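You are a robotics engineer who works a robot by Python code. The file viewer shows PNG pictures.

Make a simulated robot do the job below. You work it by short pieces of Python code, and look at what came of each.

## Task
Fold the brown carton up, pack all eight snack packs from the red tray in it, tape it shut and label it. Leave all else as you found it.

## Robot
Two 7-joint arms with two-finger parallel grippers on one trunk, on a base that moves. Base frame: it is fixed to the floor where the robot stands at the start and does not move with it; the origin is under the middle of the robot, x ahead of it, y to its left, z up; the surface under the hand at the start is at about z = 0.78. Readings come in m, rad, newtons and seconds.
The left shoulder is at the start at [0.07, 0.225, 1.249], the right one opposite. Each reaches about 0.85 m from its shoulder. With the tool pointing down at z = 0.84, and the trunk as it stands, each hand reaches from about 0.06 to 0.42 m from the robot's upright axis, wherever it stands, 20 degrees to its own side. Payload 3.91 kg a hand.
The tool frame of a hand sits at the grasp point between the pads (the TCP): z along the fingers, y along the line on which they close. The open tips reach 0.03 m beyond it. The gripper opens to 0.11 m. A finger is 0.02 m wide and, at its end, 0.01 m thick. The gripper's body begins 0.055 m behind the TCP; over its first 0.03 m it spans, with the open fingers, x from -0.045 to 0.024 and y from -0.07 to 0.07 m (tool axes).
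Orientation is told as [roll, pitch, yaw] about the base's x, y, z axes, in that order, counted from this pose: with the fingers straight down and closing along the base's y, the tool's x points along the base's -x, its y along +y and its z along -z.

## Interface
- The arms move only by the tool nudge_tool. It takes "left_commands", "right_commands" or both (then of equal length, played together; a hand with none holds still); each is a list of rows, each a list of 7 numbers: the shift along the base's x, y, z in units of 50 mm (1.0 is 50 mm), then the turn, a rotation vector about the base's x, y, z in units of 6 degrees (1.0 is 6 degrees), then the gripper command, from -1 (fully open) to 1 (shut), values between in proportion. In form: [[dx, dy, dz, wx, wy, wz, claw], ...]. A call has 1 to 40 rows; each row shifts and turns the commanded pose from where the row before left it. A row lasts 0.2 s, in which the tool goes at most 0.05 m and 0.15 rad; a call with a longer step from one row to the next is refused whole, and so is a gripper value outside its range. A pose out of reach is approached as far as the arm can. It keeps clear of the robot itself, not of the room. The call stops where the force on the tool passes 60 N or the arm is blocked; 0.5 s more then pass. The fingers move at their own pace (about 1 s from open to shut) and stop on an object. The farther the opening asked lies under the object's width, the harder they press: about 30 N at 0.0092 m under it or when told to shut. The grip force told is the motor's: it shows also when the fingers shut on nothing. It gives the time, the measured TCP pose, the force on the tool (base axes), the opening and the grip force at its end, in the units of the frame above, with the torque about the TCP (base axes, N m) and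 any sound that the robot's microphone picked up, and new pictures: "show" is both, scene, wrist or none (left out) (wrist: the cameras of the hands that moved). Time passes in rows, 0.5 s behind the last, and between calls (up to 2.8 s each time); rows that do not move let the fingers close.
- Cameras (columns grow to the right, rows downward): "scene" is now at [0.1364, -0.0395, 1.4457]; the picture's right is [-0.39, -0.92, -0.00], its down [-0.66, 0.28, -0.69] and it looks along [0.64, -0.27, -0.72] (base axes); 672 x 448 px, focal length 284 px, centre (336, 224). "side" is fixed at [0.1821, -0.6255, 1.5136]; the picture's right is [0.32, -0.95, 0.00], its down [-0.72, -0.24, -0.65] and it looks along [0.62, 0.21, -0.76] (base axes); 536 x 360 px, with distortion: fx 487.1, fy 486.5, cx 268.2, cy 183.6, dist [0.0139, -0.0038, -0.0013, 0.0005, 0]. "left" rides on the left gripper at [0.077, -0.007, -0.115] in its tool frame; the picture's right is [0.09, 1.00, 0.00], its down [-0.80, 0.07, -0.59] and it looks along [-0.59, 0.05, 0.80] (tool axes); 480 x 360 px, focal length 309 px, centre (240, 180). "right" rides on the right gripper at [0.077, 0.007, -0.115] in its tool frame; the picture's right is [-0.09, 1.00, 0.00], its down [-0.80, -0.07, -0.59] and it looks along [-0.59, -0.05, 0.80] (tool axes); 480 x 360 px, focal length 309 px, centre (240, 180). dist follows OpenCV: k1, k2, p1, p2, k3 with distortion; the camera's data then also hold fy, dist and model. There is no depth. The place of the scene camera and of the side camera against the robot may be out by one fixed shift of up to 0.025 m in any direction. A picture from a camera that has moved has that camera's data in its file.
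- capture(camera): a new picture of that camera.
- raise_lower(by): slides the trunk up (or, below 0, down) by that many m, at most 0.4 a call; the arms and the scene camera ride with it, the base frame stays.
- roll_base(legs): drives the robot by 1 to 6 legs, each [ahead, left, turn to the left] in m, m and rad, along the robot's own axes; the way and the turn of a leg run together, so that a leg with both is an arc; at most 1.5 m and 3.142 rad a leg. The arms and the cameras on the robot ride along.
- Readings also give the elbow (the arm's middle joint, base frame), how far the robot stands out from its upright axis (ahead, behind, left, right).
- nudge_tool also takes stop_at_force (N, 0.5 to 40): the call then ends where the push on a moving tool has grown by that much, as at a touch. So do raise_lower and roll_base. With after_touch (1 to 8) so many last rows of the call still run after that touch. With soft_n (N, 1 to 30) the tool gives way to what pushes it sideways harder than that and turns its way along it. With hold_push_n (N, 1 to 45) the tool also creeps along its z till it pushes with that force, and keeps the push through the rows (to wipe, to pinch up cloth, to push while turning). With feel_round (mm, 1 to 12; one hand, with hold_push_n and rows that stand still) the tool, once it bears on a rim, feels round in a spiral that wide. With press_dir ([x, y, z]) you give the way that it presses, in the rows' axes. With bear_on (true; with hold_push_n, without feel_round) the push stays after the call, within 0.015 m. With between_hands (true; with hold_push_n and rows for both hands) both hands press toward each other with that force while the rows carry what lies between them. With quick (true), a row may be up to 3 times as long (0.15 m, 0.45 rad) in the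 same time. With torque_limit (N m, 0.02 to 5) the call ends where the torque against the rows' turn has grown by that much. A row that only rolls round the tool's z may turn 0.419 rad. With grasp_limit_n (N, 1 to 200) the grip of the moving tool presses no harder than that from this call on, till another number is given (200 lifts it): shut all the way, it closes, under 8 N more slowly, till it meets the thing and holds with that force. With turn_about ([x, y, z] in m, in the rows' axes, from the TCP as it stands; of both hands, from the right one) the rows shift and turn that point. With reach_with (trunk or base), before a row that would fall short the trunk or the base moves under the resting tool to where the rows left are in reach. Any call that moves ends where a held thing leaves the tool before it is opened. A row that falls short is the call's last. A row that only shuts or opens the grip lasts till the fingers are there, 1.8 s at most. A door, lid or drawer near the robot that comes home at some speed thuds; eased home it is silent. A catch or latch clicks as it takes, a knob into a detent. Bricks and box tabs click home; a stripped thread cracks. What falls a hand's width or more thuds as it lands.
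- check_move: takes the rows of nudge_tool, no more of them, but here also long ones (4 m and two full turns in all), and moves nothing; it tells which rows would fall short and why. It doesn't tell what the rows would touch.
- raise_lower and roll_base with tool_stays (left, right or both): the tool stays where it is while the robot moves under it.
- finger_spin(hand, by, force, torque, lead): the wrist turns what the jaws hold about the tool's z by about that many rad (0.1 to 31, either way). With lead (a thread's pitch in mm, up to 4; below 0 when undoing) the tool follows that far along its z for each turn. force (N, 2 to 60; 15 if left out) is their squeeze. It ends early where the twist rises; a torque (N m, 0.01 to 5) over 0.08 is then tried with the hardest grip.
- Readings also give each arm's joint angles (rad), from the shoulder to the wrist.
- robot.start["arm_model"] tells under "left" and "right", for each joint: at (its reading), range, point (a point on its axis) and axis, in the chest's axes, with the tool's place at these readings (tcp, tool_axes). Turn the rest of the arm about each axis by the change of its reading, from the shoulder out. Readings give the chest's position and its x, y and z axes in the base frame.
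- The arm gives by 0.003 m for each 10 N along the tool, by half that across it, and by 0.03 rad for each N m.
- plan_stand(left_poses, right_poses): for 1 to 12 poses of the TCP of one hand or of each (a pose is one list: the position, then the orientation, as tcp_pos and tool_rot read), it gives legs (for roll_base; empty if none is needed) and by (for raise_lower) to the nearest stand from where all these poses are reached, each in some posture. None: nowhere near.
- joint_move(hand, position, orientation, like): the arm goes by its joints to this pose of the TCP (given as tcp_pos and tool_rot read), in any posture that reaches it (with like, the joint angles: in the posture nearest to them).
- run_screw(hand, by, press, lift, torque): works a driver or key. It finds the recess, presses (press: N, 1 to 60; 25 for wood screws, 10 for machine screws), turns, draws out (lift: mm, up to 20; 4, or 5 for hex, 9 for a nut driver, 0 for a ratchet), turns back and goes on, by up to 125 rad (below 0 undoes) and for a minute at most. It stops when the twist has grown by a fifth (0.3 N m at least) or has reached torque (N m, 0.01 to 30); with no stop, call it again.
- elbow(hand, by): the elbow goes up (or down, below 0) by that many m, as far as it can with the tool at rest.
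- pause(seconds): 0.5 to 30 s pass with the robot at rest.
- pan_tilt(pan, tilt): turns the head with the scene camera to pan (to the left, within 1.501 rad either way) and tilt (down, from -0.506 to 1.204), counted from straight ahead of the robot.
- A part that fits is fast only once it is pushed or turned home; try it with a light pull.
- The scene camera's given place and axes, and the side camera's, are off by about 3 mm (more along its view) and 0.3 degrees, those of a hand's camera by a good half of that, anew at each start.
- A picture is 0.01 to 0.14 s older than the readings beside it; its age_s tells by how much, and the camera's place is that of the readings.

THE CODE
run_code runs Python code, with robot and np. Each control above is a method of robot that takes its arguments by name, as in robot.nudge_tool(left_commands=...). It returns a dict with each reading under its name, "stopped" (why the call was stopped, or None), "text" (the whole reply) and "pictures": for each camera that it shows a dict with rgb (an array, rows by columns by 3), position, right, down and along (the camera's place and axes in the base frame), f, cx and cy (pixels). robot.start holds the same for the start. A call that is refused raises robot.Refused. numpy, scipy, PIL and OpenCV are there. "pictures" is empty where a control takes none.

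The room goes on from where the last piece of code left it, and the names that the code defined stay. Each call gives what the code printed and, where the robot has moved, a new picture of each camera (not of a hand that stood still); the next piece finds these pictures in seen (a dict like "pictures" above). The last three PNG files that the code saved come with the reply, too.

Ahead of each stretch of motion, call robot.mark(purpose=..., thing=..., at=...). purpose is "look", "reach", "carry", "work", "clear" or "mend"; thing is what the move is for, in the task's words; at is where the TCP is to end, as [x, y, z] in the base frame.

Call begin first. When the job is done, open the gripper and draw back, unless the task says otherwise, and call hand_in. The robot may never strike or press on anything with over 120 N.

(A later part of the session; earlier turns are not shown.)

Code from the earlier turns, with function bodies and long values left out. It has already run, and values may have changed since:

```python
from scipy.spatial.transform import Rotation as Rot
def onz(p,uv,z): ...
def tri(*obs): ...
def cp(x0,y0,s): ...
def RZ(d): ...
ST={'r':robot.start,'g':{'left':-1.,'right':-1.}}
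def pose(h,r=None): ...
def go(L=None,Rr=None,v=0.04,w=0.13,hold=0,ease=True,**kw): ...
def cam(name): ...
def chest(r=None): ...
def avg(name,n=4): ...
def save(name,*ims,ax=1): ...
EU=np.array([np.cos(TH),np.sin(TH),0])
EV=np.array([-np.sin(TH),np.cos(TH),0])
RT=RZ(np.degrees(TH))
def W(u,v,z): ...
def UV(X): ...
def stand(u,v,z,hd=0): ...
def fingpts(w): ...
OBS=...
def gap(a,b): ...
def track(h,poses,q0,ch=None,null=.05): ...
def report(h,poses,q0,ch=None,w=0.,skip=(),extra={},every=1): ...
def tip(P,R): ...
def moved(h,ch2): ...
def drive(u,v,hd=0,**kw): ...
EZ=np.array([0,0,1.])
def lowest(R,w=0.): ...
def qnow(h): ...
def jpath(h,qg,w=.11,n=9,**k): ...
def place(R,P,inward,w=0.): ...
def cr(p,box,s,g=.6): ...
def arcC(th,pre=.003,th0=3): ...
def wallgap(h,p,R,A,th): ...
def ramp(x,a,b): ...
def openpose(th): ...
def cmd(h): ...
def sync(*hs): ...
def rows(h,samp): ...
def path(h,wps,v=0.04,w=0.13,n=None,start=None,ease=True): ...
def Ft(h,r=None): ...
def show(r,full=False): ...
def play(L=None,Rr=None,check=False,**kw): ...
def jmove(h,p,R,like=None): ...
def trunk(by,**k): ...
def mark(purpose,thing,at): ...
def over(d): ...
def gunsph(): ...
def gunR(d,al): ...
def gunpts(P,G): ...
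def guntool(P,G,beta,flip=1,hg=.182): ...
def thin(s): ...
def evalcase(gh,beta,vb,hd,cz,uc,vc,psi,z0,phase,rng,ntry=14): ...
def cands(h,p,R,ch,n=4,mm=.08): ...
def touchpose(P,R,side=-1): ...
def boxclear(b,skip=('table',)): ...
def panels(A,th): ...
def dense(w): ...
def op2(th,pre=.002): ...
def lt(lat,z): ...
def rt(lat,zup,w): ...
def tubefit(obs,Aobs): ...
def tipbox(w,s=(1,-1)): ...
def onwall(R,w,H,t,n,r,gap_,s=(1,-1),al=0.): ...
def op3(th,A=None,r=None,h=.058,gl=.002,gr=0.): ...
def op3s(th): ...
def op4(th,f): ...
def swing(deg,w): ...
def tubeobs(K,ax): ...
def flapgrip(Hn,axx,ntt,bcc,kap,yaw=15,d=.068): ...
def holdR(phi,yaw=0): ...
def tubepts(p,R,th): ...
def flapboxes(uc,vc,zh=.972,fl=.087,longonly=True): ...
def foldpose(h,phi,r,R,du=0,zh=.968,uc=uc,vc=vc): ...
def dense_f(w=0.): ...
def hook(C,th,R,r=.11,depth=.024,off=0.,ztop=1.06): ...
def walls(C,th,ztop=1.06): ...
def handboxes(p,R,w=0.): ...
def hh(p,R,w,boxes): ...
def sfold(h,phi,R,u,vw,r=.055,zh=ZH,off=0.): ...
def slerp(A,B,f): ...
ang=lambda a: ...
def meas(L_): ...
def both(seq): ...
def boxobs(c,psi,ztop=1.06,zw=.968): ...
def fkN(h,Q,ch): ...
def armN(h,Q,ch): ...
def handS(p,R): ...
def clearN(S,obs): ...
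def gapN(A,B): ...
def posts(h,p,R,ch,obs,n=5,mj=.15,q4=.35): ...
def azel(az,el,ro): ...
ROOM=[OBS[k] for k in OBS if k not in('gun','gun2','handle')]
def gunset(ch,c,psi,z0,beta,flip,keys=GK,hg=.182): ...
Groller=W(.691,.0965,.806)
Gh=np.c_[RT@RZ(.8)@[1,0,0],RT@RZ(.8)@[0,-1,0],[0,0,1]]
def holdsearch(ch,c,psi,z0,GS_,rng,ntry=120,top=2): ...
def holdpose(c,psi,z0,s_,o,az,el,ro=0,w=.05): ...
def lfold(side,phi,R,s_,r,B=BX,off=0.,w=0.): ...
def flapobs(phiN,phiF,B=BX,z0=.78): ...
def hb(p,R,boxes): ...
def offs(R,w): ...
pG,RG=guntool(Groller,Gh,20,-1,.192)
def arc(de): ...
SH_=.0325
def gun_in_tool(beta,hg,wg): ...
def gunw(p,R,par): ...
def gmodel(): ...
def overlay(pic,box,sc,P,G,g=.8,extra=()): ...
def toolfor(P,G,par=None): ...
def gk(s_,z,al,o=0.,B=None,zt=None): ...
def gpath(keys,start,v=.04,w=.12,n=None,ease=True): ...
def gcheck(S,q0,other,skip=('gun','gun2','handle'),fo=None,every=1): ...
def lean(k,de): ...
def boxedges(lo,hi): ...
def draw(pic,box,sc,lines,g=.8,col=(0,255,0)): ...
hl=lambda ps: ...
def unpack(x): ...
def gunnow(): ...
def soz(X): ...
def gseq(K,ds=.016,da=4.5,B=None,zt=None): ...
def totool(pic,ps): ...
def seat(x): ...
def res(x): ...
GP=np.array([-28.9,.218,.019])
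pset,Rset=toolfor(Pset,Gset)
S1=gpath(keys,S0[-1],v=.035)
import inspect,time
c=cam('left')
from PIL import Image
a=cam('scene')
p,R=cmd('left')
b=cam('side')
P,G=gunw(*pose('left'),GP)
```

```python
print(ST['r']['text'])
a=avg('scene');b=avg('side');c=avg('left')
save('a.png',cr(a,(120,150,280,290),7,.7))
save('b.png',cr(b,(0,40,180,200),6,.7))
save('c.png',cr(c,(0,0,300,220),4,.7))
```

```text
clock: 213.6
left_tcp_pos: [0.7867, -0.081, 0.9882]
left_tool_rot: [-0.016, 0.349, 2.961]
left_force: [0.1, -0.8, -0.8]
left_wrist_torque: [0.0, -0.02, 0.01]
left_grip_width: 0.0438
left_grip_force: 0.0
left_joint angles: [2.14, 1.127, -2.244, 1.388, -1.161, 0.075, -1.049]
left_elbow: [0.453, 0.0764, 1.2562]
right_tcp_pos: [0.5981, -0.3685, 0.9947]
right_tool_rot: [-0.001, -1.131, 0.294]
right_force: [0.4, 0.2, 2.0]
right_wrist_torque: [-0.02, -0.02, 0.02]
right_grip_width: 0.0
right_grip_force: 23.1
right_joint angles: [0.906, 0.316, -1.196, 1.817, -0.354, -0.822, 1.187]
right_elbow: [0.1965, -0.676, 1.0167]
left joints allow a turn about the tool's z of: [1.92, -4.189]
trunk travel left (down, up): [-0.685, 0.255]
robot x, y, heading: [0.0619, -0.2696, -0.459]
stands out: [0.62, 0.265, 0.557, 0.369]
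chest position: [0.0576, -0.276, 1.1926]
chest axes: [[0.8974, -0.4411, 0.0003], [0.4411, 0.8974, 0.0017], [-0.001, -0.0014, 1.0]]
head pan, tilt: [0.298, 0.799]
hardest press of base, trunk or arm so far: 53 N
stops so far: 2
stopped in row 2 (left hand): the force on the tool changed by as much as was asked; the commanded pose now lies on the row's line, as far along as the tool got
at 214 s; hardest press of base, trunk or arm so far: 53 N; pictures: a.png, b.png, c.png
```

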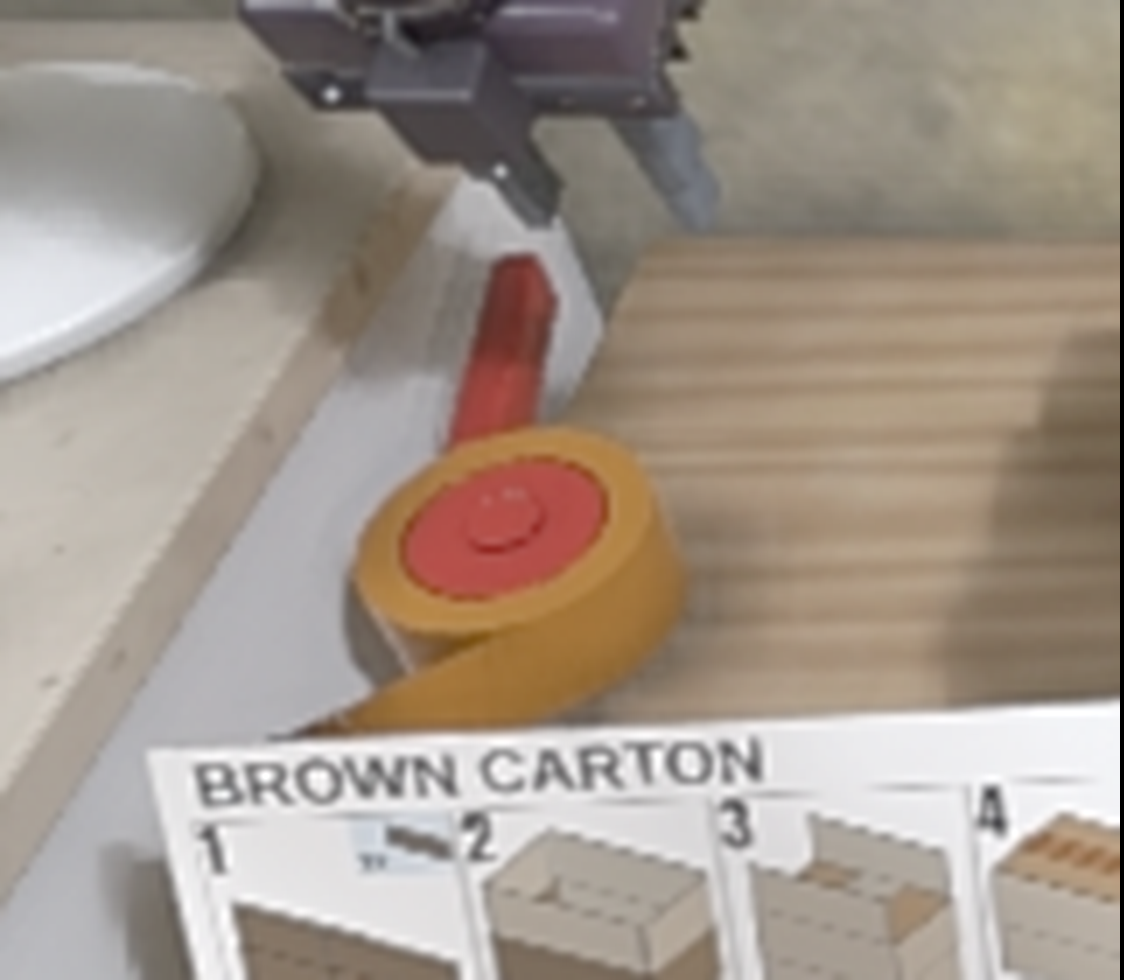

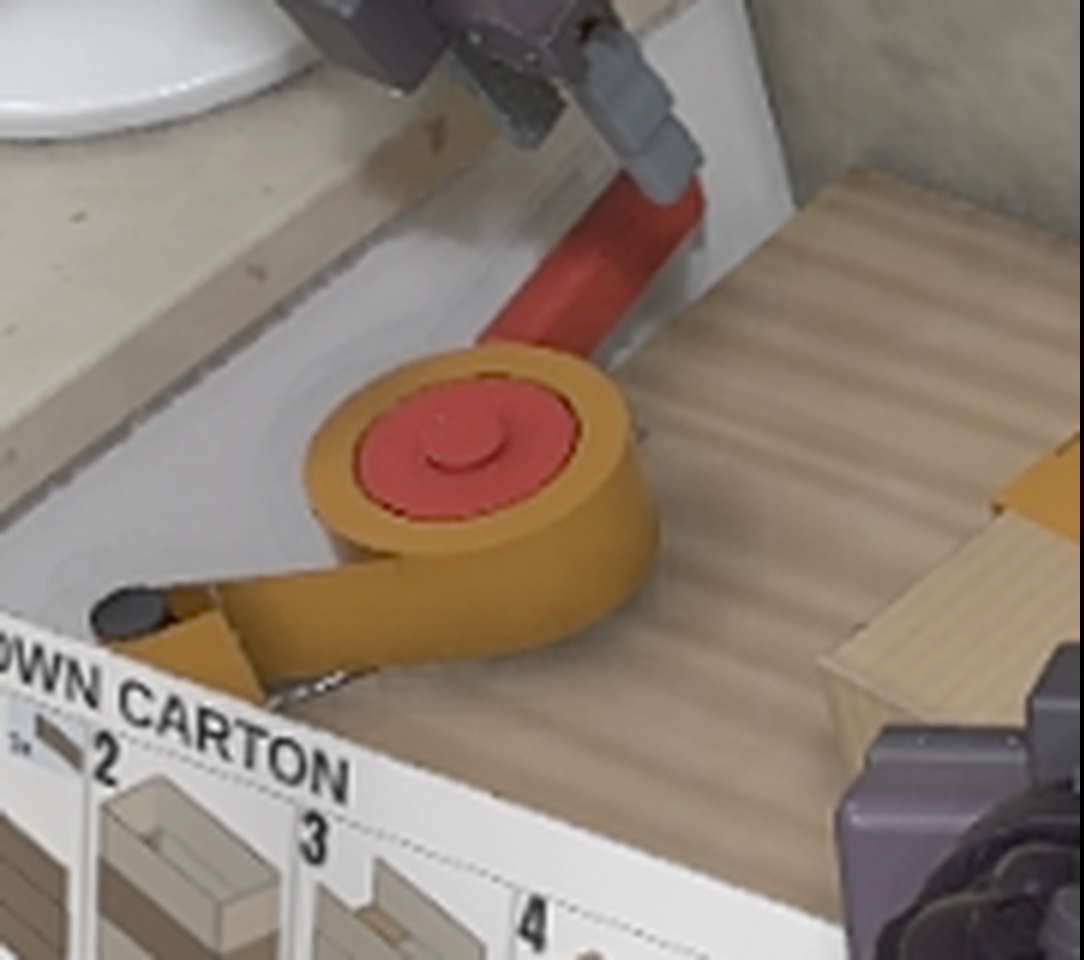

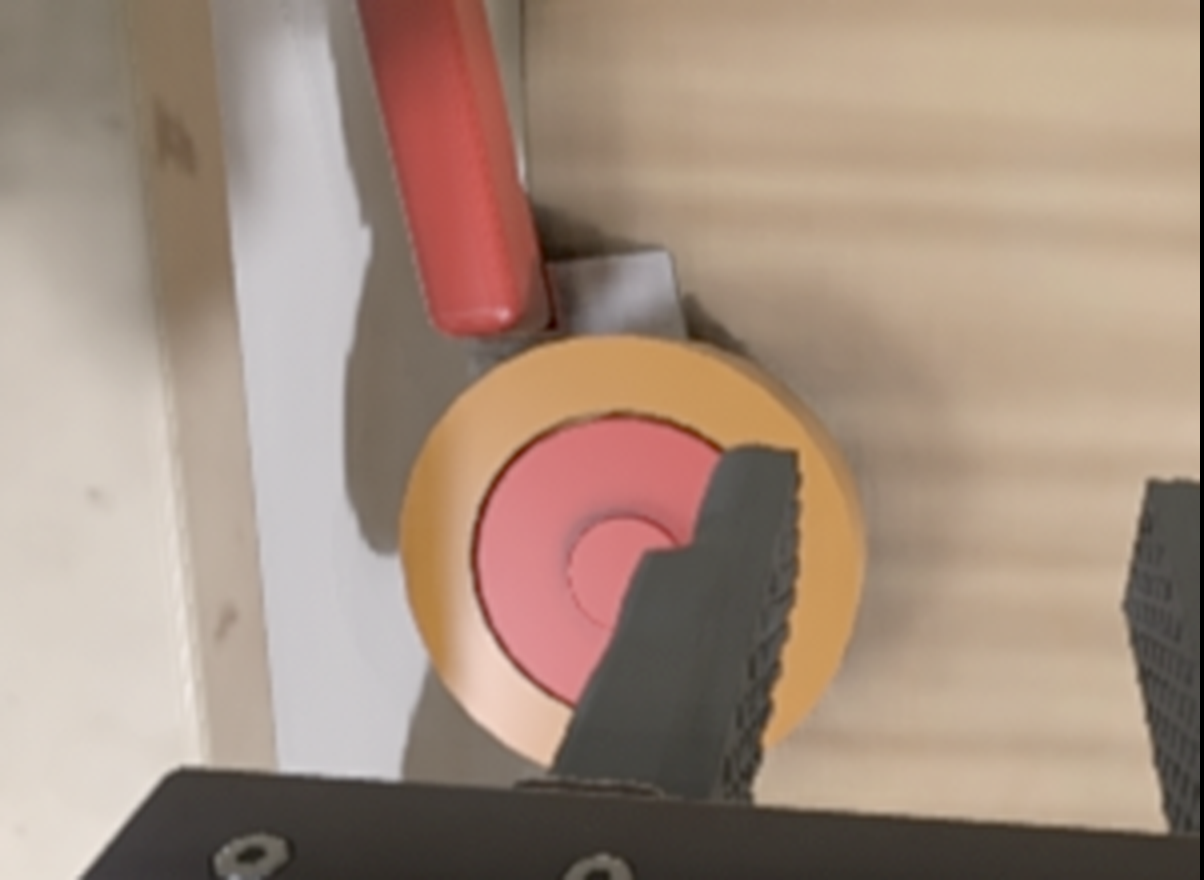

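```python
A=cp(120,150,7);B=cp(0,40,6);C=cp(0,0,4)
X,e=tri((a,A(503,515)),(b,B(463,435)),(c,C(625,572)));print('hub top',UV(X),e)
X,e=tri((a,A(503,515)),(b,B(463,435)));print('hub top',UV(X),e)
for z in (.83,.836): print('roller',UV(onz(b,B(130,610),z)))
print('handle end top', UV(onz(a,A(513,258),.826)), UV(onz(a,A(513,258),.84)))
print('handle start top', UV(onz(c,C(475,322),.826)), 'handle mid', UV(onz(c,C(405,0),.826)))
print('table edge', UV(onz(c,C(525,0),.78)),UV(onz(c,C(526,200),.78)),UV(onz(a,A(662,238),.78)),UV(onz(a,A(555,420),.78)),UV(onz(b,B(865,168),.78)),UV(onz(b,B(615,375),.78)))
print('counter edge', UV(onz(c,C(125,0),.92)),UV(onz(c,C(200,760),.92)),UV(onz(c,C(215,0),.89)),UV(onz(c,C(275,760),.89)))
print('plate',UV(onz(c,C(668,250),.783)),UV(onz(c,C(545,262),.783)))
print(UV(Groller),Gh@RT, SH_)
print(OBS.keys())
```

```text
hub top [0.769 0.134 0.837] [0.003, 0.0006, 0.0025]
hub top [0.763 0.127 0.843] [0.0009, 0.0009]
roller [0.657 0.176 0.83 ]
roller [0.654 0.169 0.836]
handle end top [0.936 0.195 0.826] [0.919 0.183 0.84 ]
handle start top [0.82  0.174 0.826] handle mid [0.884 0.187 0.826]
table edge [0.897 0.177 0.78 ] [0.851 0.177 0.78 ] [1.011 0.167 0.78 ] [0.882 0.172 0.78 ] [1.012 0.169 0.78 ] [0.864 0.17  0.78 ]
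counter edge [0.861 0.189 0.92 ] [0.745 0.188 0.92 ] [0.868 0.193 0.89 ] [0.735 0.191 0.89 ]
plate [0.842 0.14  0.783] [0.836 0.171 0.783]
[0.691 0.097 0.806] [[ 1.     0.014  0.   ]
 [ 0.014 -1.     0.   ]
 [ 0.     0.     1.   ]] 0.0325
dict_keys(['card', 'counter', 'wall', 'table', 'disp', 'label', 'tray', 'gun', 'handle', 'shelf', 'br1', 'br2', 'gun2', 'br3', 'br4', 'fan'])
at 214 s; hardest press of base, trunk or arm so far: 53 N; pictures: none, as the robot has not moved
```

```python
def gcmd(w):
    assert 0<=w<=0.1101,'width out of range'
    return float(np.clip(1-2*w/0.11,-1,1))
print(ST['g'])
def flatgun(hub,psi):
    h=RZ(psi)@EU; s_=-RZ(psi)@EV
    G=np.c_[h,s_,EZ]; P=W(hub[0],hub[1],0.806)-.1045*h-.0595*s_
    return P,G
P,G=flatgun((0.767,0.131),9)
print(UV(P))
save('a.png',overlay(a,np.array((120,150,280,290)),6,P,G))
save('b.png',overlay(b,np.array((0,40,180,200)),5,P,G))
P,G=flatgun((0.769,0.136),9)
save('c.png',overlay(c,np.array((0,0,300,220)),3,P,G))
print(OBS)
```

```text
{'left': np.float64(-1.0), 'right': np.float64(1.0)}
[0.654 0.173 0.806]
{'card': (array([ 0.534, -0.076,  0.867]), [0.181, 0.102, 0.002], array([[-0.081,  0.484,  0.871],
       [ 0.997,  0.047,  0.067],
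       [-0.008,  0.874, -0.487]])), 'counter': ([0.72, 0.68, 0.46], [0.32, 0.5, 0.46], array([[1., 0., 0.],
       [0., 1., 0.],
       [0., 0., 1.]])), 'wall': ([1.52, 0, 1], [0.5, 3, 2], array([[1., 0., 0.],
       [0., 1., 0.],
       [0., 0., 1.]])), 'table': ([0.71, -1, 0.39], [0.31, 1.17, 0.39], array([[1., 0., 0.],
       [0., 1., 0.],
       [0., 0., 1.]])), 'disp': ([0.565, -0.39, 0.817], [0.063, 0.06, 0.038], array([[1., 0., 0.],
       [0., 1., 0.],
       [0., 0., 1.]])), 'label': ([0.5, -0.393, 0.853], [0.025, 0.04, 0.002], array([[1., 0., 0.],
       [0., 1., 0.],
       [0., 0., 1.]])), 'tray': ([0.62, -0.7, 0.79], [0.19, 0.16, 0.012], array([[1., 0., 0.],
       [0., 1., 0.],
       [0., 0., 1.]])), 'gun': ([0.797, 0.037, 0.808], [0.05, 0.05, 0.029], array([[1., 0., 0.],
       [0., 1., 0.],
       [0., 0., 1.]])), 'handle': ([0.92, 0.065, 0.805], [0.065, 0.011, 0.02], array([[1., 0., 0.],
       [0., 1., 0.],
       [0., 0., 1.]])), 'shelf': ([0.88, -0.6, 1.405], [0.143, 0.77, 0.011], array([[1., 0., 0.],
       [0., 1., 0.],
       [0., 0., 1.]])), 'br1': ([1.01, 0.056, 1.305], [0.012, 0.015, 0.09], array([[1., 0., 0.],
       [0., 1., 0.],
       [0., 0., 1.]])), 'br2': ([1.01, -0.616, 1.305], [0.012, 0.015, 0.09], array([[1., 0., 0.],
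       [0., 1., 0.],
       [0., 0., 1.]])), 'gun2': ([0.715, 0.07, 0.808], [0.04, 0.04, 0.027], array([[1., 0., 0.],
       [0., 1., 0.],
       [0., 0., 1.]])), 'br3': ([0.89, 0.056, 1.383], [0.13, 0.015, 0.012], array([[1., 0., 0.],
       [0., 1., 0.],
       [0., 0., 1.]])), 'br4': ([0.89, -0.616, 1.383], [0.13, 0.015, 0.012], array([[1., 0., 0.],
       [0., 1., 0.],
       [0., 0., 1.]])), 'fan': ([0.82, 0.35, 1.16], [0.14, 0.175, 0.24], array([[1., 0., 0.],
       [0., 1., 0.],
       [0., 0., 1.]]))}
at 214 s; hardest press of base, trunk or arm so far: 53 N; pictures: a.png, b.png, c.png
```

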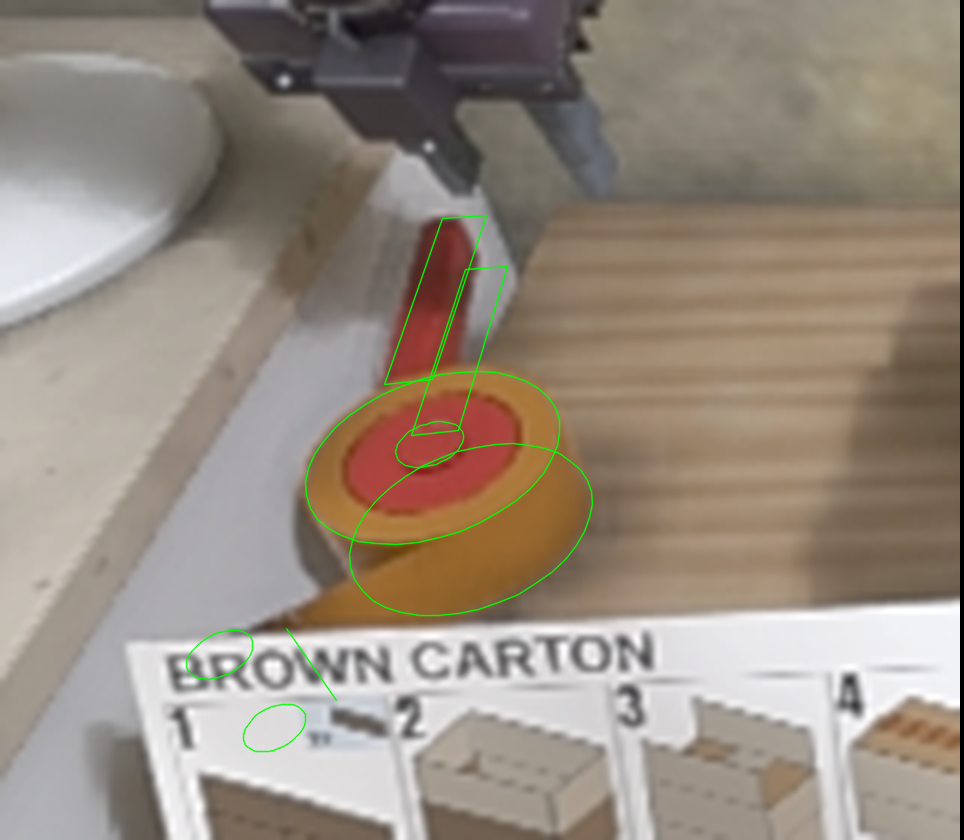

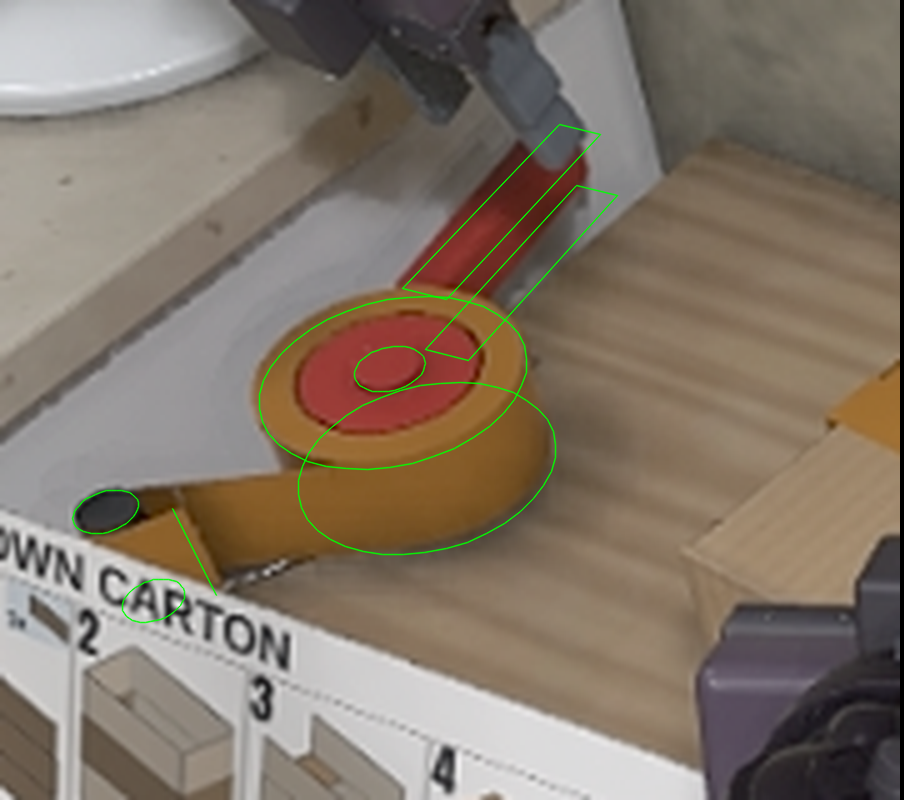

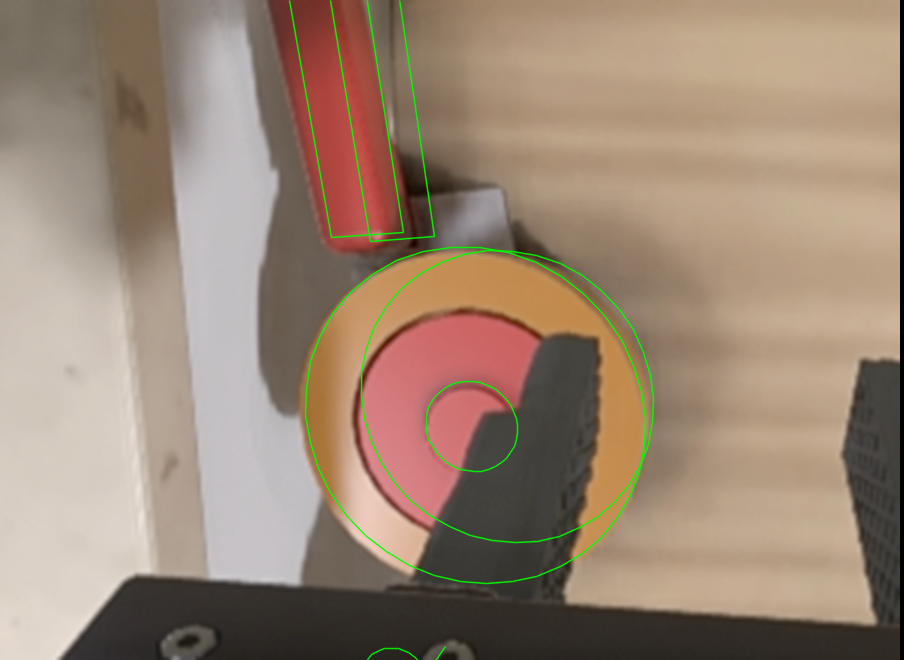

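```python
ST['g']['left']=gcmd(0.0438)
Rd=RZ(6)@Rot.from_rotvec(np.radians(14)*EU).as_matrix()@RG
print((Rd.T@RT).round(2))
lo_=lowest(Rd,0.)
print(lo_@RT)
pt=W(0.796,0.114,0.833)
pd=pt-lo_
print(UV(pd))
S=path('left',[(pd+W(-0.01,-0.012,0.03),Rd,0.0),(pd+W(0,0,0.006),Rd,0.0)],v=0.04)
T=track('left',[s[:2] for s in S],qnow('left'))
for s_,(q,e) in zip(S,T):
    print(UV(s_[0]),round(s_[2],2),q.round(2),round(e,4),'counter',clearN(handS(*s_[:2]),[OBS['counter']]).round(3),'arm',clearN(armN('left',q[None],chest()),[OBS[k] for k in ('counter','fan','card','shelf')]).round(3))
```

```text
[[ 0.94  0.03  0.34]
 [ 0.12 -0.96 -0.24]
 [ 0.32  0.27 -0.91]]
[ 0.001 -0.003 -0.033]
[0.795 0.117 0.866]
[0.788 0.07  0.973] 0.33 [ 2.13  1.13 -2.26  1.4  -1.16  0.03 -1.03] 0.0 counter 0.105 arm [0.062]
[0.787 0.084 0.944] 0.59 [ 2.07  1.11 -2.29  1.39 -1.12 -0.04 -1.  ] 0.0 counter 0.079 arm [0.064]
[0.785 0.097 0.914] 0.84 [ 2.    1.08 -2.32  1.37 -1.08 -0.1  -0.96] 0.0 counter 0.053 arm [0.066]
[0.789 0.11  0.886] 1.0 [ 1.93  1.04 -2.35  1.32 -1.02 -0.12 -0.94] 0.0 counter 0.027 arm [0.062]
[0.795 0.117 0.872] 1.0 [ 1.88  1.02 -2.35  1.27 -0.98 -0.1  -0.96] 0.0 counter 0.013 arm [0.055]
at 214 s; hardest press of base, trunk or arm so far: 53 N; pictures: none, as the robot has not moved
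```

```python
mark('mend','tape gun',pd)
r=play(S)
r=go(L=[(pd+W(0,0,-0.008),Rd,0.0)],v=0.004,stop_at_force=4.0,ease=False)
b=cam('side');save('b.png',cr(b,(0,20,200,200),5,.7))
```

```text
t 215.9 stopped None | base [0.0618, -0.2696, -0.459] chest z 1.192
  left uvz [0.792 0.118 0.872] z [ 0.31  0.26 -0.91] F [-0.1 -0.2  0.1] T [0.02 0.02 0.02] w 0.0 gf 23.0 q [ 1.74  1.07 -2.11  1.23 -1.05 -0.18 -1.04]
  right uvz [ 0.655 -0.253  0.995] z [ 0.8   0.41 -0.43] F [-0.3 -0.1  2.9] T [ 0.03 -0.02  0.01] w 0.0 gf 23.5 q [ 0.91  0.31 -1.19  1.82 -0.36 -0.82  1.19]
  dev left [-3.1  0.8 -0.2] mm 0.5 deg
t 217.1 stopped stopped in row 4 (left hand): the force on the tool changed by as much as was asked; the commanded pose now lies on the row's line, as far along as the tool got | base [0.0618, -0.2696, -0.459] chest z 1.1919
  left uvz [0.792 0.118 0.867] z [ 0.31  0.26 -0.91] F [-1.9 -0.5  1.4] T [-0.04  0.02  0.  ] w 0.0 gf 23.2 q [ 1.72  1.07 -2.11  1.23 -1.04 -0.18 -1.04]
  right uvz [ 0.656 -0.253  0.995] z [ 0.8   0.42 -0.43] F [0.2 0.4 0.7] T [-0.01 -0.01  0.03] w 0.0 gf 23.7 q [ 0.91  0.31 -1.19  1.82 -0.37 -0.82  1.19]
  dev left [-3.1  0.7  8.8] mm 0.5 deg
at 217 s; hardest press of base, trunk or arm so far: 53 N; pictures: scene, left, side, b.png
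```

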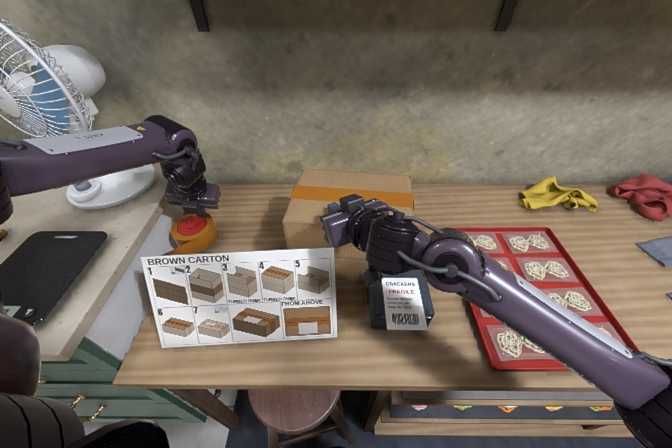

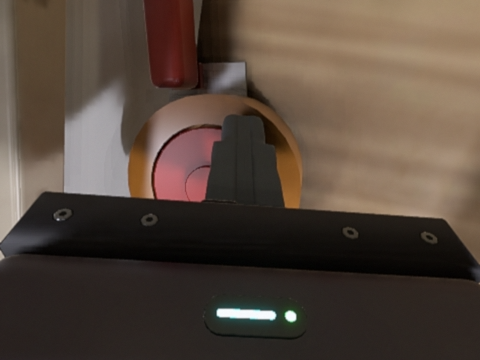

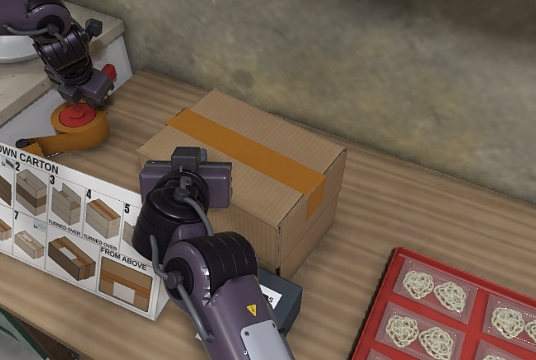

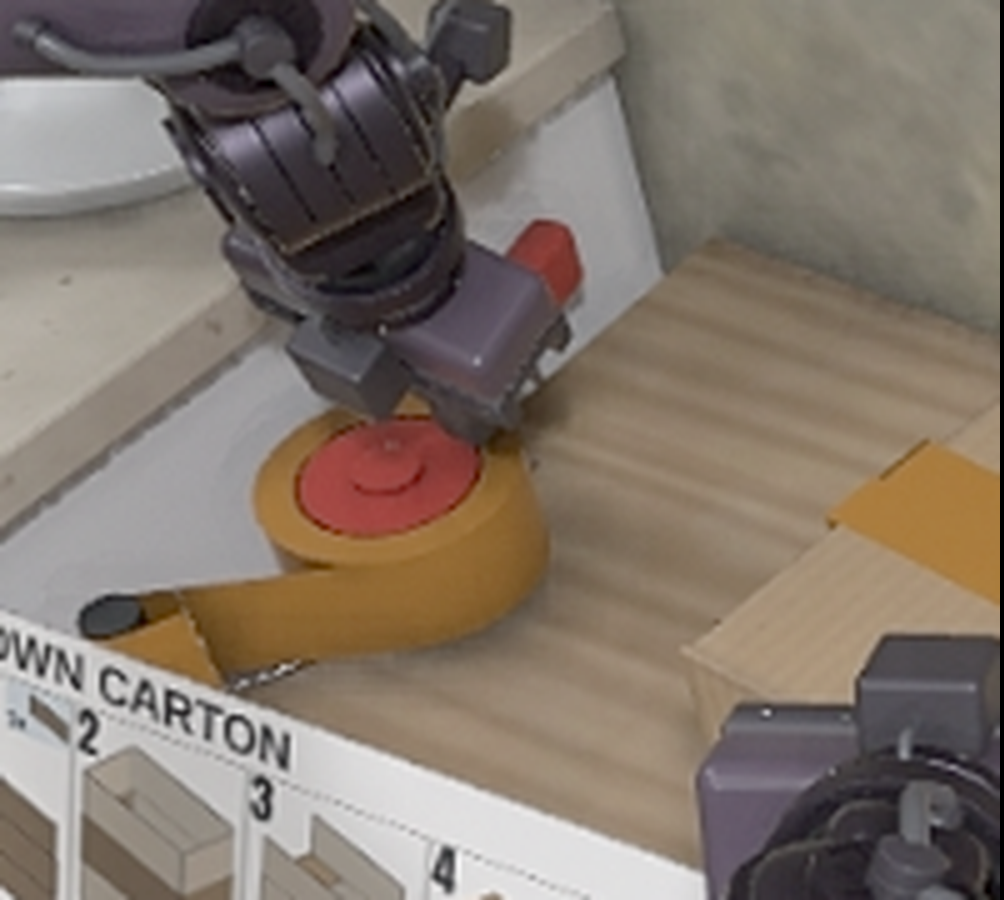

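```python
p,R=cmd('left')
p1=p+W(0,0,-0.009)
R2=RZ(-10)@R
p2=p1+W(0.032,-0.096,0)
mark('mend','tape gun',p2)
S=path('left',[(p1,R,0.0)],v=0.005,ease=False)
S+=path('left',[(p2,R2,0.0)],v=0.012,start=S[-1])
r=play(S+[S[-1]]*2)
a=avg('scene',2);b=avg('side',2)
P,G=flatgun((0.796,0.037),0.8)
save('a.png',overlay(a,np.array((120,150,280,290)),6,P,G))
save('b.png',overlay(b,np.array((0,40,200,200)),5,P,G))
```

```text
t 220.0 stopped None | base [0.0618, -0.2696, -0.459] chest z 1.1918
  left uvz [0.825 0.024 0.863] z [ 0.36  0.21 -0.91] F [-0.7  3.7 12.4] T [ 0.1   0.01 -0.01] w 0.0 gf 23.6 q [ 1.67  0.87 -2.06  1.17 -1.02 -0.17 -1.07]
  right uvz [ 0.654 -0.253  0.997] z [ 0.8   0.41 -0.43] F [ 0.2  0.2 -0.1] T [-0.02 -0.02  0.01] w 0.0 gf 22.7 q [ 0.91  0.31 -1.19  1.82 -0.37 -0.82  1.19]
  dev left [1.  2.1 5. ] mm 0.9 deg
at 220 s; hardest press of base, trunk or arm so far: 53 N; pictures: scene, left, side, a.png, b.png
```

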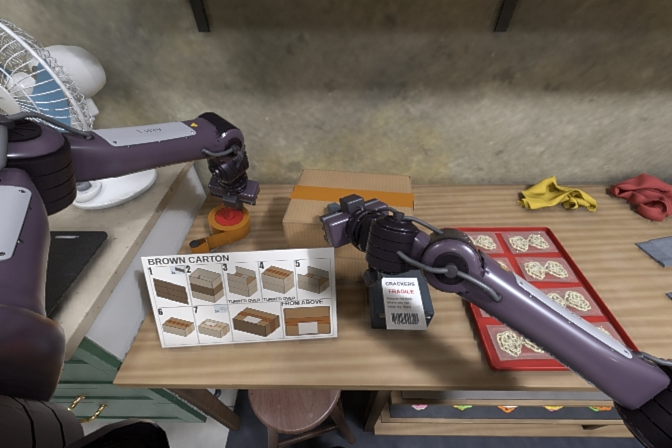

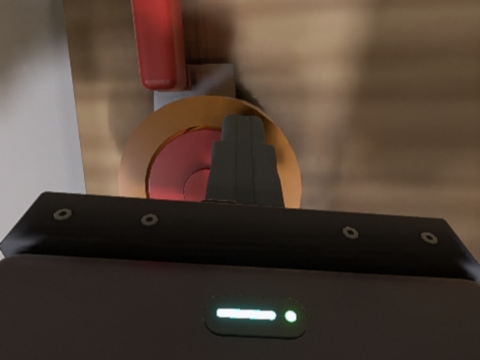

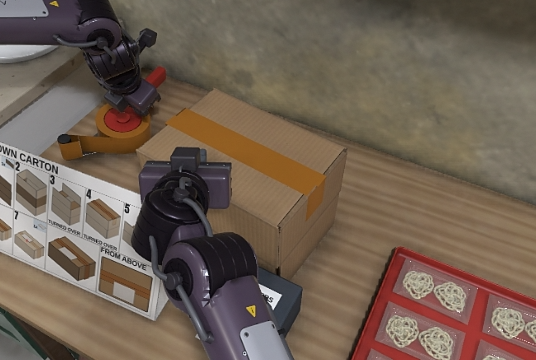

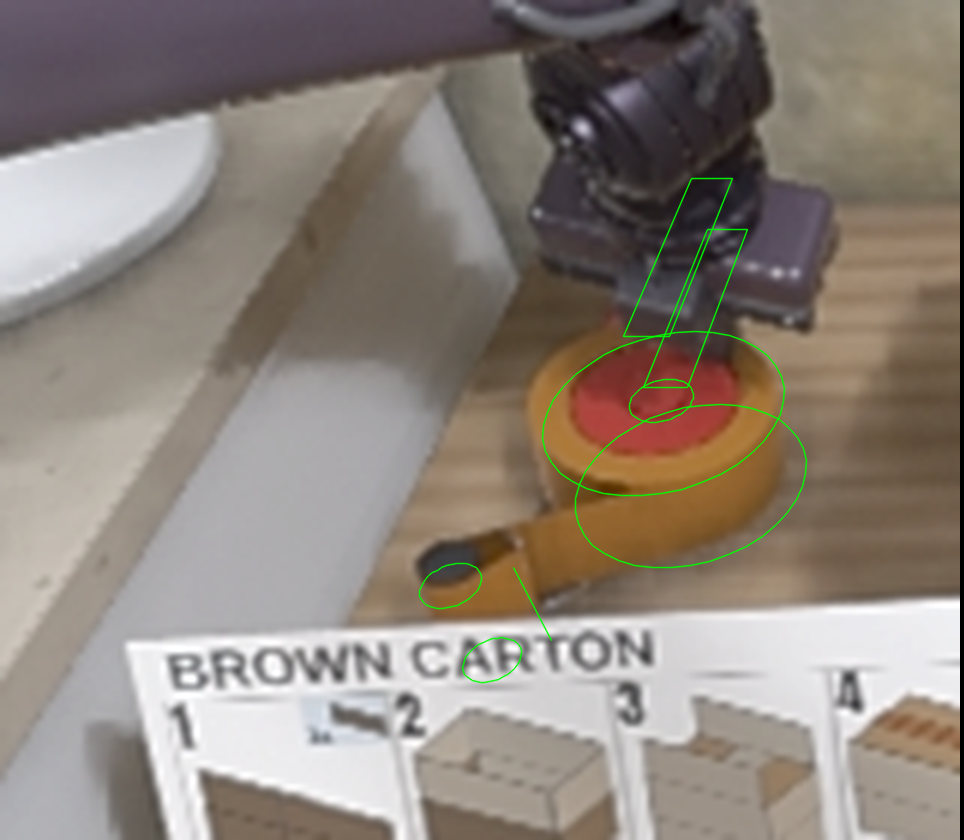

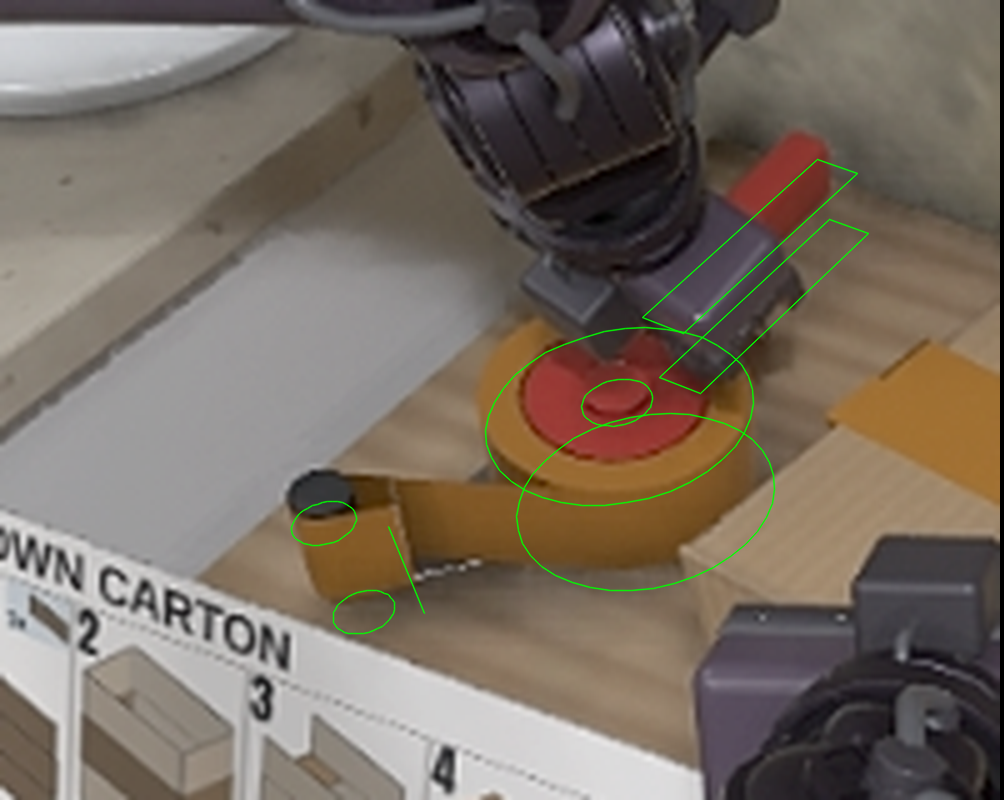

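```python
Z2=0.885
KA=[(-.1405,-.052,88),(-.135,.008,88),(-.07,.012,84)]
KB=[(-.07,.012,84),(0,.012,75),(.07,.012,60),(.147,.008,43),(.1405,-.058,43),(.1405,-.058,58)]
def gset(ch,c,psi,keys,gp_=(-30,.205,.019),z0=Z2):
    B={'c':c,'psi':psi};box=([c[0],c[1],(z0+.78)/2],[.091,.129,(z0-.78)/2],RZ(psi));out=[]
    for s_,z,al in keys:
        P,G=gk(s_,z,al,B=B,zt=z0);gp=gunpts(P,G);p,R=toolfor(P,G,gp_)
        c0=min(clearN(gp,ROOM),clearN(handS(p,R),ROOM+[box]))
        if c0<.004: return None
        o=posts('left',p,R,ch,ROOM+[box])
        if o is None: return None
        out.append((o[0],np.concatenate([o[1],np.tile(gp[::2],(len(o[0]),1,1))],1),np.minimum(o[2],c0)))
    return out
print([k for k in OBS if any(OBS[k] is o for o in ROOM)])
# stand-independent: hand clearance of the two-finger hold
t0=time.time();HC={}
for c in [(u,v) for u in(.74,.77,.80) for v in(-.27,-.31,-.35,-.39)]:
  for psi in(-30,-20,-10,0,10):
    box=([c[0],c[1],(Z2+.78)/2],[.091,.129,(Z2-.78)/2],RZ(psi))
    bc=boxclear(box,('table','label'))
    if bc[0]<.008: continue
    L_=[]
    for az in(25,32,42):
      for el in(20,27,34,42):
        for ro in(0,180):
          for s_ in(.02,.05,.08):
            p,R=holdpose(c,psi,Z2,s_,0,az,el,ro,.06)
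            cl=clearN(handS(p,R)[:-2],ROOM+[box])
            if cl>.008: L_.append((az,el,ro,s_,round(float(cl),3)))
    HC[(c,psi)]=L_
    print(c,psi,bc,len(L_),'min el cam-down',min([x[1] for x in L_ if x[2]==0],default=None),'cam-up',min([x[1] for x in L_ if x[2]==180],default=None))
print(time.time()-t0)
```

```text
['card', 'counter', 'wall', 'table', 'disp', 'label', 'tray', 'shelf', 'br1', 'br2', 'br3', 'br4', 'fan']
(0.74, -0.27) 0 (0.021, 'disp') 15 min el cam-down 34 cam-up 34
(0.74, -0.27) 10 (0.033, 'disp') 16 min el cam-down 34 cam-up 34
(0.74, -0.31) 0 (0.021, 'disp') 25 min el cam-down 34 cam-up 34
(0.74, -0.31) 10 (0.027, 'disp') 25 min el cam-down 34 cam-up 34
(0.74, -0.35) -10 (0.009, 'disp') 36 min el cam-down 34 cam-up 34
(0.74, -0.35) 0 (0.021, 'disp') 35 min el cam-down 34 cam-up 34
(0.74, -0.35) 10 (0.018, 'disp') 36 min el cam-down 34 cam-up 34
(0.74, -0.39) 0 (0.021, 'tray') 36 min el cam-down 34 cam-up 34
(0.77, -0.27) -20 (0.012, 'disp') 28 min el cam-down 27 cam-up 34
(0.77, -0.27) -10 (0.03, 'disp') 31 min el cam-down 34 cam-up 34
(0.77, -0.27) 0 (0.051, 'disp') 34 min el cam-down 34 cam-up 34
(0.77, -0.27) 10 (0.06, 'disp') 36 min el cam-down 34 cam-up 34
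(0.77, -0.31) -20 (0.012, 'disp') 36 min el cam-down 27 cam-up 34
(0.77, -0.31) -10 (0.03, 'disp') 36 min el cam-down 27 cam-up 34
(0.77, -0.31) 0 (0.051, 'disp') 37 min el cam-down 27 cam-up 34
(0.77, -0.31) 10 (0.056, 'disp') 36 min el cam-down 34 cam-up 34
(0.77, -0.35) -20 (0.012, 'disp') 37 min el cam-down 27 cam-up 34
(0.77, -0.35) -10 (0.032, 'disp') 36 min el cam-down 34 cam-up 34
(0.77, -0.35) 0 (0.051, 'disp') 36 min el cam-down 34 cam-up 34
(0.77, -0.35) 10 (0.047, 'tray') 36 min el cam-down 34 cam-up 34
(0.77, -0.39) -10 (0.018, 'tray') 36 min el cam-down 34 cam-up 34
(0.77, -0.39) 0 (0.021, 'tray') 36 min el cam-down 34 cam-up 34
(0.8, -0.27) -30 (0.029, 'disp') 46 min el cam-down 20 cam-up 34
(0.8, -0.27) -20 (0.042, 'disp') 47 min el cam-down 20 cam-up 34
(0.8, -0.27) -10 (0.06, 'disp') 45 min el cam-down 20 cam-up 34
(0.8, -0.27) 0 (0.081, 'disp') 42 min el cam-down 20 cam-up 34
(0.8, -0.27) 10 (0.089, 'disp') 42 min el cam-down 20 cam-up 34
(0.8, -0.31) -30 (0.029, 'disp') 47 min el cam-down 20 cam-up 34
(0.8, -0.31) -20 (0.042, 'disp') 43 min el cam-down 20 cam-up 34
(0.8, -0.31) -10 (0.06, 'disp') 41 min el cam-down 20 cam-up 34
(0.8, -0.31) 0 (0.081, 'disp') 38 min el cam-down 27 cam-up 34
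(0.8, -0.31) 10 (0.083, 'disp') 40 min el cam-down 27 cam-up 34
(0.8, -0.35) -30 (0.029, 'disp') 43 min el cam-down 20 cam-up 34
(0.8, -0.35) -20 (0.042, 'disp') 39 min el cam-down 20 cam-up 34
(0.8, -0.35) -10 (0.058, 'tray') 36 min el cam-down 34 cam-up 34
(0.8, -0.35) 0 (0.061, 'tray') 36 min el cam-down 34 cam-up 34
(0.8, -0.35) 10 (0.047, 'tray') 40 min el cam-down 27 cam-up 34
(0.8, -0.39) -20 (0.018, 'tray') 38 min el cam-down 27 cam-up 34
(0.8, -0.39) -10 (0.018, 'tray') 36 min el cam-down 34 cam-up 34
(0.8, -0.39) 0 (0.021, 'tray') 37 min el cam-down 27 cam-up 34
3.0539891719818115
at 220 s; hardest press of base, trunk or arm so far: 53 N; pictures: none, as the robot has not moved
```

```python
def evalcase(ch,c,psi,holds,gp_=(-30,.205,.019)):
    g=gset(ch,c,psi,KA+KB[1:],gp_)
    if g is None: return None
    box=([c[0],c[1],(Z2+.78)/2],[.091,.129,(Z2-.78)/2],RZ(psi));res=[]
    for az,el,ro,s_,cl in holds:
        p,R=holdpose(c,psi,Z2,s_,0,az,el,ro,.06)
        x=posts('right',p,R,ch,ROOM+[box],n=3)
        if x is None: continue
        G=np.min([gapN(x[1],gg[1]).max(1) for gg in g[:3]],0)
        i=np.argmax(G);res.append((round(float(G[i]),3),az,el,ro,s_,cl,x[0][i].round(2)))
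    res.sort(key=lambda x:-x[0]);return res[:1],round(min(float(gg[2].max()) for gg in g),3)
rng=np.random.default_rng(0);t0=time.time();RES=[];keys=list(HC);n=0
while time.time()-t0<100:
    c,psi=keys[rng.integers(len(keys))];st=(rng.choice([-.254,-.30,-.36]),rng.choice([1.08,1.14,1.2]),rng.choice([-24,-16,-8,0,8]))
    H_=[h for h in HC[(c,psi)] if h[2]==0 and h[1]<=34 and h[0]<=32]
    n+=1;o=evalcase(stand(.11,*st),c,psi,H_)
    if o and o[0]: RES.append((o[0][0],o[1],c,psi,st))
print(n,len(RES));RES.sort(key=lambda x:-x[0][0])
for x in RES[:40]: print(x[0][:6],x[1],x[2],x[3],[float(k) for k in x[4]],x[0][6])
```

```text
1906 634
(0.06, 25, 27, 0, 0.08, 0.011) 0.034 (0.8, -0.31) 0 [-0.3, 1.14, -16.0] [ 1.06 -0.08 -1.25  1.13 -0.28 -0.6   1.12]
(0.06, 25, 27, 0, 0.08, 0.011) 0.034 (0.8, -0.31) 0 [-0.36, 1.2, -8.0] [ 0.97 -0.07 -1.31  1.04 -0.08 -0.61  1.07]
(0.06, 25, 27, 0, 0.08, 0.009) 0.034 (0.77, -0.31) 0 [-0.36, 1.2, -8.0] [ 0.76 -0.07 -1.12  1.2   0.03 -0.69  0.73]
(0.06, 25, 27, 0, 0.08, 0.009) 0.034 (0.77, -0.31) 0 [-0.36, 1.08, -8.0] [ 0.89 -0.08 -0.98  1.37 -0.22 -0.92  0.87]
(0.06, 25, 27, 0, 0.08, 0.02) 0.034 (0.8, -0.27) 10 [-0.36, 1.2, 0.0] [ 0.71 -0.02 -0.89  1.19 -0.13 -0.6   0.6 ]
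(0.06, 25, 27, 0, 0.08, 0.008) 0.021 (0.8, -0.39) -20 [-0.36, 1.08, 0.0] [ 0.75 -0.06 -0.8   1.38  0.49 -1.06  0.27]
(0.06, 25, 27, 0, 0.08, 0.008) 0.021 (0.8, -0.39) -20 [-0.36, 1.2, -8.0] [ 0.87 -0.08 -1.19  1.04  0.23 -0.83  0.87]
(0.06, 25, 27, 0, 0.08, 0.009) 0.034 (0.77, -0.31) 0 [-0.3, 1.14, -16.0] [ 0.82 -0.08 -1.04  1.29 -0.21 -0.74  0.8 ]
(0.06, 25, 27, 0, 0.08, 0.008) 0.021 (0.8, -0.39) -20 [-0.254, 1.08, -16.0] [ 0.86 -0.06 -0.85  1.29 -0.04 -0.95  0.67]
(0.06, 25, 27, 0, 0.08, 0.008) 0.021 (0.8, -0.39) -20 [-0.36, 1.2, 0.0] [ 0.71  0.04 -0.99  1.22  0.4  -0.86  0.6 ]
(0.06, 25, 27, 0, 0.08, 0.008) 0.021 (0.8, -0.39) -20 [-0.3, 1.14, -8.0] [ 0.71 -0.03 -0.85  1.3   0.26 -0.9   0.47]
(0.06, 25, 27, 0, 0.08, 0.008) 0.021 (0.8, -0.39) -20 [-0.36, 1.2, 0.0] [ 0.71  0.04 -0.99  1.22  0.4  -0.86  0.6 ]
(0.06, 25, 27, 0, 0.08, 0.008) 0.021 (0.8, -0.39) -20 [-0.3, 1.14, -16.0] [ 0.95 -0.08 -1.13  1.13  0.   -0.86  0.93]
(0.06, 25, 27, 0, 0.08, 0.008) 0.021 (0.8, -0.39) -20 [-0.254, 1.08, -16.0] [ 0.86 -0.06 -0.85  1.29 -0.04 -0.95  0.67]
(0.06, 25, 27, 0, 0.08, 0.011) 0.034 (0.8, -0.31) 0 [-0.3, 1.14, -16.0] [ 1.06 -0.08 -1.25  1.13 -0.28 -0.6   1.12]
(0.06, 25, 27, 0, 0.08, 0.02) 0.034 (0.8, -0.27) 10 [-0.254, 1.2, -16.0] [ 0.84 -0.07 -1.03  1.07 -0.33 -0.42  0.73]
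(0.06, 25, 27, 0, 0.08, 0.008) 0.021 (0.8, -0.39) -20 [-0.254, 1.2, -16.0] [ 0.74 -0.07 -0.95  1.11  0.14 -0.7   0.6 ]
(0.06, 25, 27, 0, 0.08, 0.009) 0.034 (0.77, -0.31) 0 [-0.3, 1.14, -16.0] [ 0.82 -0.08 -1.04  1.29 -0.21 -0.74  0.8 ]
(0.06, 25, 27, 0, 0.08, 0.009) 0.034 (0.77, -0.31) 0 [-0.36, 1.14, 0.0] [ 0.7   0.07 -0.93  1.46 -0.   -0.89  0.67]
(0.06, 25, 27, 0, 0.08, 0.02) 0.034 (0.8, -0.27) 10 [-0.254, 1.14, -16.0] [ 0.87 -0.07 -0.94  1.18 -0.44 -0.54  0.77]
(0.06, 25, 27, 0, 0.08, 0.009) 0.034 (0.77, -0.31) 0 [-0.254, 1.14, -24.0] [ 1.05 -0.08 -1.29  1.21 -0.32 -0.56  1.13]
(0.06, 25, 27, 0, 0.08, 0.02) 0.034 (0.8, -0.27) 10 [-0.3, 1.2, -8.0] [ 0.72 -0.05 -0.89  1.16 -0.25 -0.54  0.6 ]
(0.06, 25, 27, 0, 0.08, 0.009) 0.034 (0.77, -0.31) 0 [-0.254, 1.2, -16.0] [ 0.73  0.02 -1.04  1.28 -0.16 -0.6   0.73]
(0.06, 25, 27, 0, 0.08, 0.02) 0.034 (0.8, -0.27) 10 [-0.3, 1.14, -8.0] [ 0.74 -0.07 -0.79  1.26 -0.34 -0.67  0.6 ]
(0.06, 25, 27, 0, 0.08, 0.008) 0.021 (0.8, -0.39) -20 [-0.254, 1.14, -16.0] [ 0.78 -0.06 -0.89  1.22  0.07 -0.83  0.6 ]
(0.06, 25, 27, 0, 0.08, 0.02) 0.034 (0.8, -0.27) 10 [-0.3, 1.2, -8.0] [ 0.72 -0.05 -0.89  1.16 -0.25 -0.54  0.6 ]
(0.06, 25, 27, 0, 0.08, 0.009) 0.034 (0.77, -0.31) 0 [-0.36, 1.08, -8.0] [ 0.89 -0.08 -0.98  1.37 -0.22 -0.92  0.87]
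(0.06, 25, 27, 0, 0.08, 0.011) 0.034 (0.8, -0.31) 0 [-0.254, 1.14, -16.0] [ 0.79 -0.08 -0.87  1.23 -0.28 -0.68  0.67]
(0.06, 25, 27, 0, 0.08, 0.008) 0.021 (0.8, -0.39) -20 [-0.36, 1.14, -8.0] [ 0.89 -0.07 -1.1   1.16  0.19 -0.95  0.8 ]
(0.06, 25, 27, 0, 0.08, 0.008) 0.021 (0.8, -0.39) -20 [-0.254, 1.14, -16.0] [ 0.78 -0.06 -0.89  1.22  0.07 -0.83  0.6 ]
(0.06, 25, 27, 0, 0.08, 0.02) 0.034 (0.8, -0.27) 10 [-0.3, 1.14, -8.0] [ 0.74 -0.07 -0.79  1.26 -0.34 -0.67  0.6 ]
(0.06, 25, 27, 0, 0.08, 0.008) 0.021 (0.8, -0.39) -20 [-0.254, 1.14, -16.0] [ 0.78 -0.06 -0.89  1.22  0.07 -0.83  0.6 ]
(0.06, 25, 27, 0, 0.08, 0.009) 0.034 (0.77, -0.31) 0 [-0.36, 1.14, 0.0] [ 0.7   0.07 -0.93  1.46 -0.   -0.89  0.67]
(0.06, 25, 27, 0, 0.08, 0.008) 0.021 (0.8, -0.39) -20 [-0.254, 1.08, -16.0] [ 0.86 -0.06 -0.85  1.29 -0.04 -0.95  0.67]
(0.06, 25, 27, 0, 0.08, 0.011) 0.034 (0.8, -0.31) 0 [-0.254, 1.14, -16.0] [ 0.79 -0.08 -0.87  1.23 -0.28 -0.68  0.67]
(0.06, 25, 27, 0, 0.08, 0.011) 0.034 (0.8, -0.31) 0 [-0.254, 1.2, -16.0] [ 0.77 -0.06 -0.97  1.12 -0.19 -0.54  0.67]
(0.06, 25, 27, 0, 0.08, 0.011) 0.034 (0.8, -0.31) 0 [-0.3, 1.14, -8.0] [ 0.72 -0.03 -0.82  1.31 -0.17 -0.76  0.6 ]
(0.06, 25, 27, 0, 0.08, 0.02) 0.034 (0.8, -0.27) 10 [-0.36, 1.14, -8.0] [ 1.11 -0.07 -1.31  1.1  -0.3  -0.54  1.2 ]
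(0.059, 25, 27, 0, 0.08, 0.02) 0.034 (0.8, -0.27) 10 [-0.3, 1.08, -16.0] [ 1.35 -0.08 -1.43  1.14 -0.45 -0.4   1.46]
(0.058, 25, 27, 0, 0.08, 0.008) 0.021 (0.8, -0.39) -20 [-0.3, 1.08, -16.0] [ 1.02 -0.07 -1.06  1.2  -0.14 -0.96  1.  ]
at 220 s; hardest press of base, trunk or arm so far: 53 N; pictures: none, as the robot has not moved
```

```python
a=avg('scene',6);b=avg('side',6)
save('a.png',cr(a,(440,215,650,380),6,.8))
save('b.png',cr(b,(340,235,536,360),6,.8))
print(b['position'],UV(b['position']),UV(a['position']))
```

```text
[ 0.183 -0.618  1.498] [ 0.293 -0.575  1.498] [ 0.252 -0.265  1.371]
at 220 s; hardest press of base, trunk or arm so far: 53 N; pictures: a.png, b.png
```

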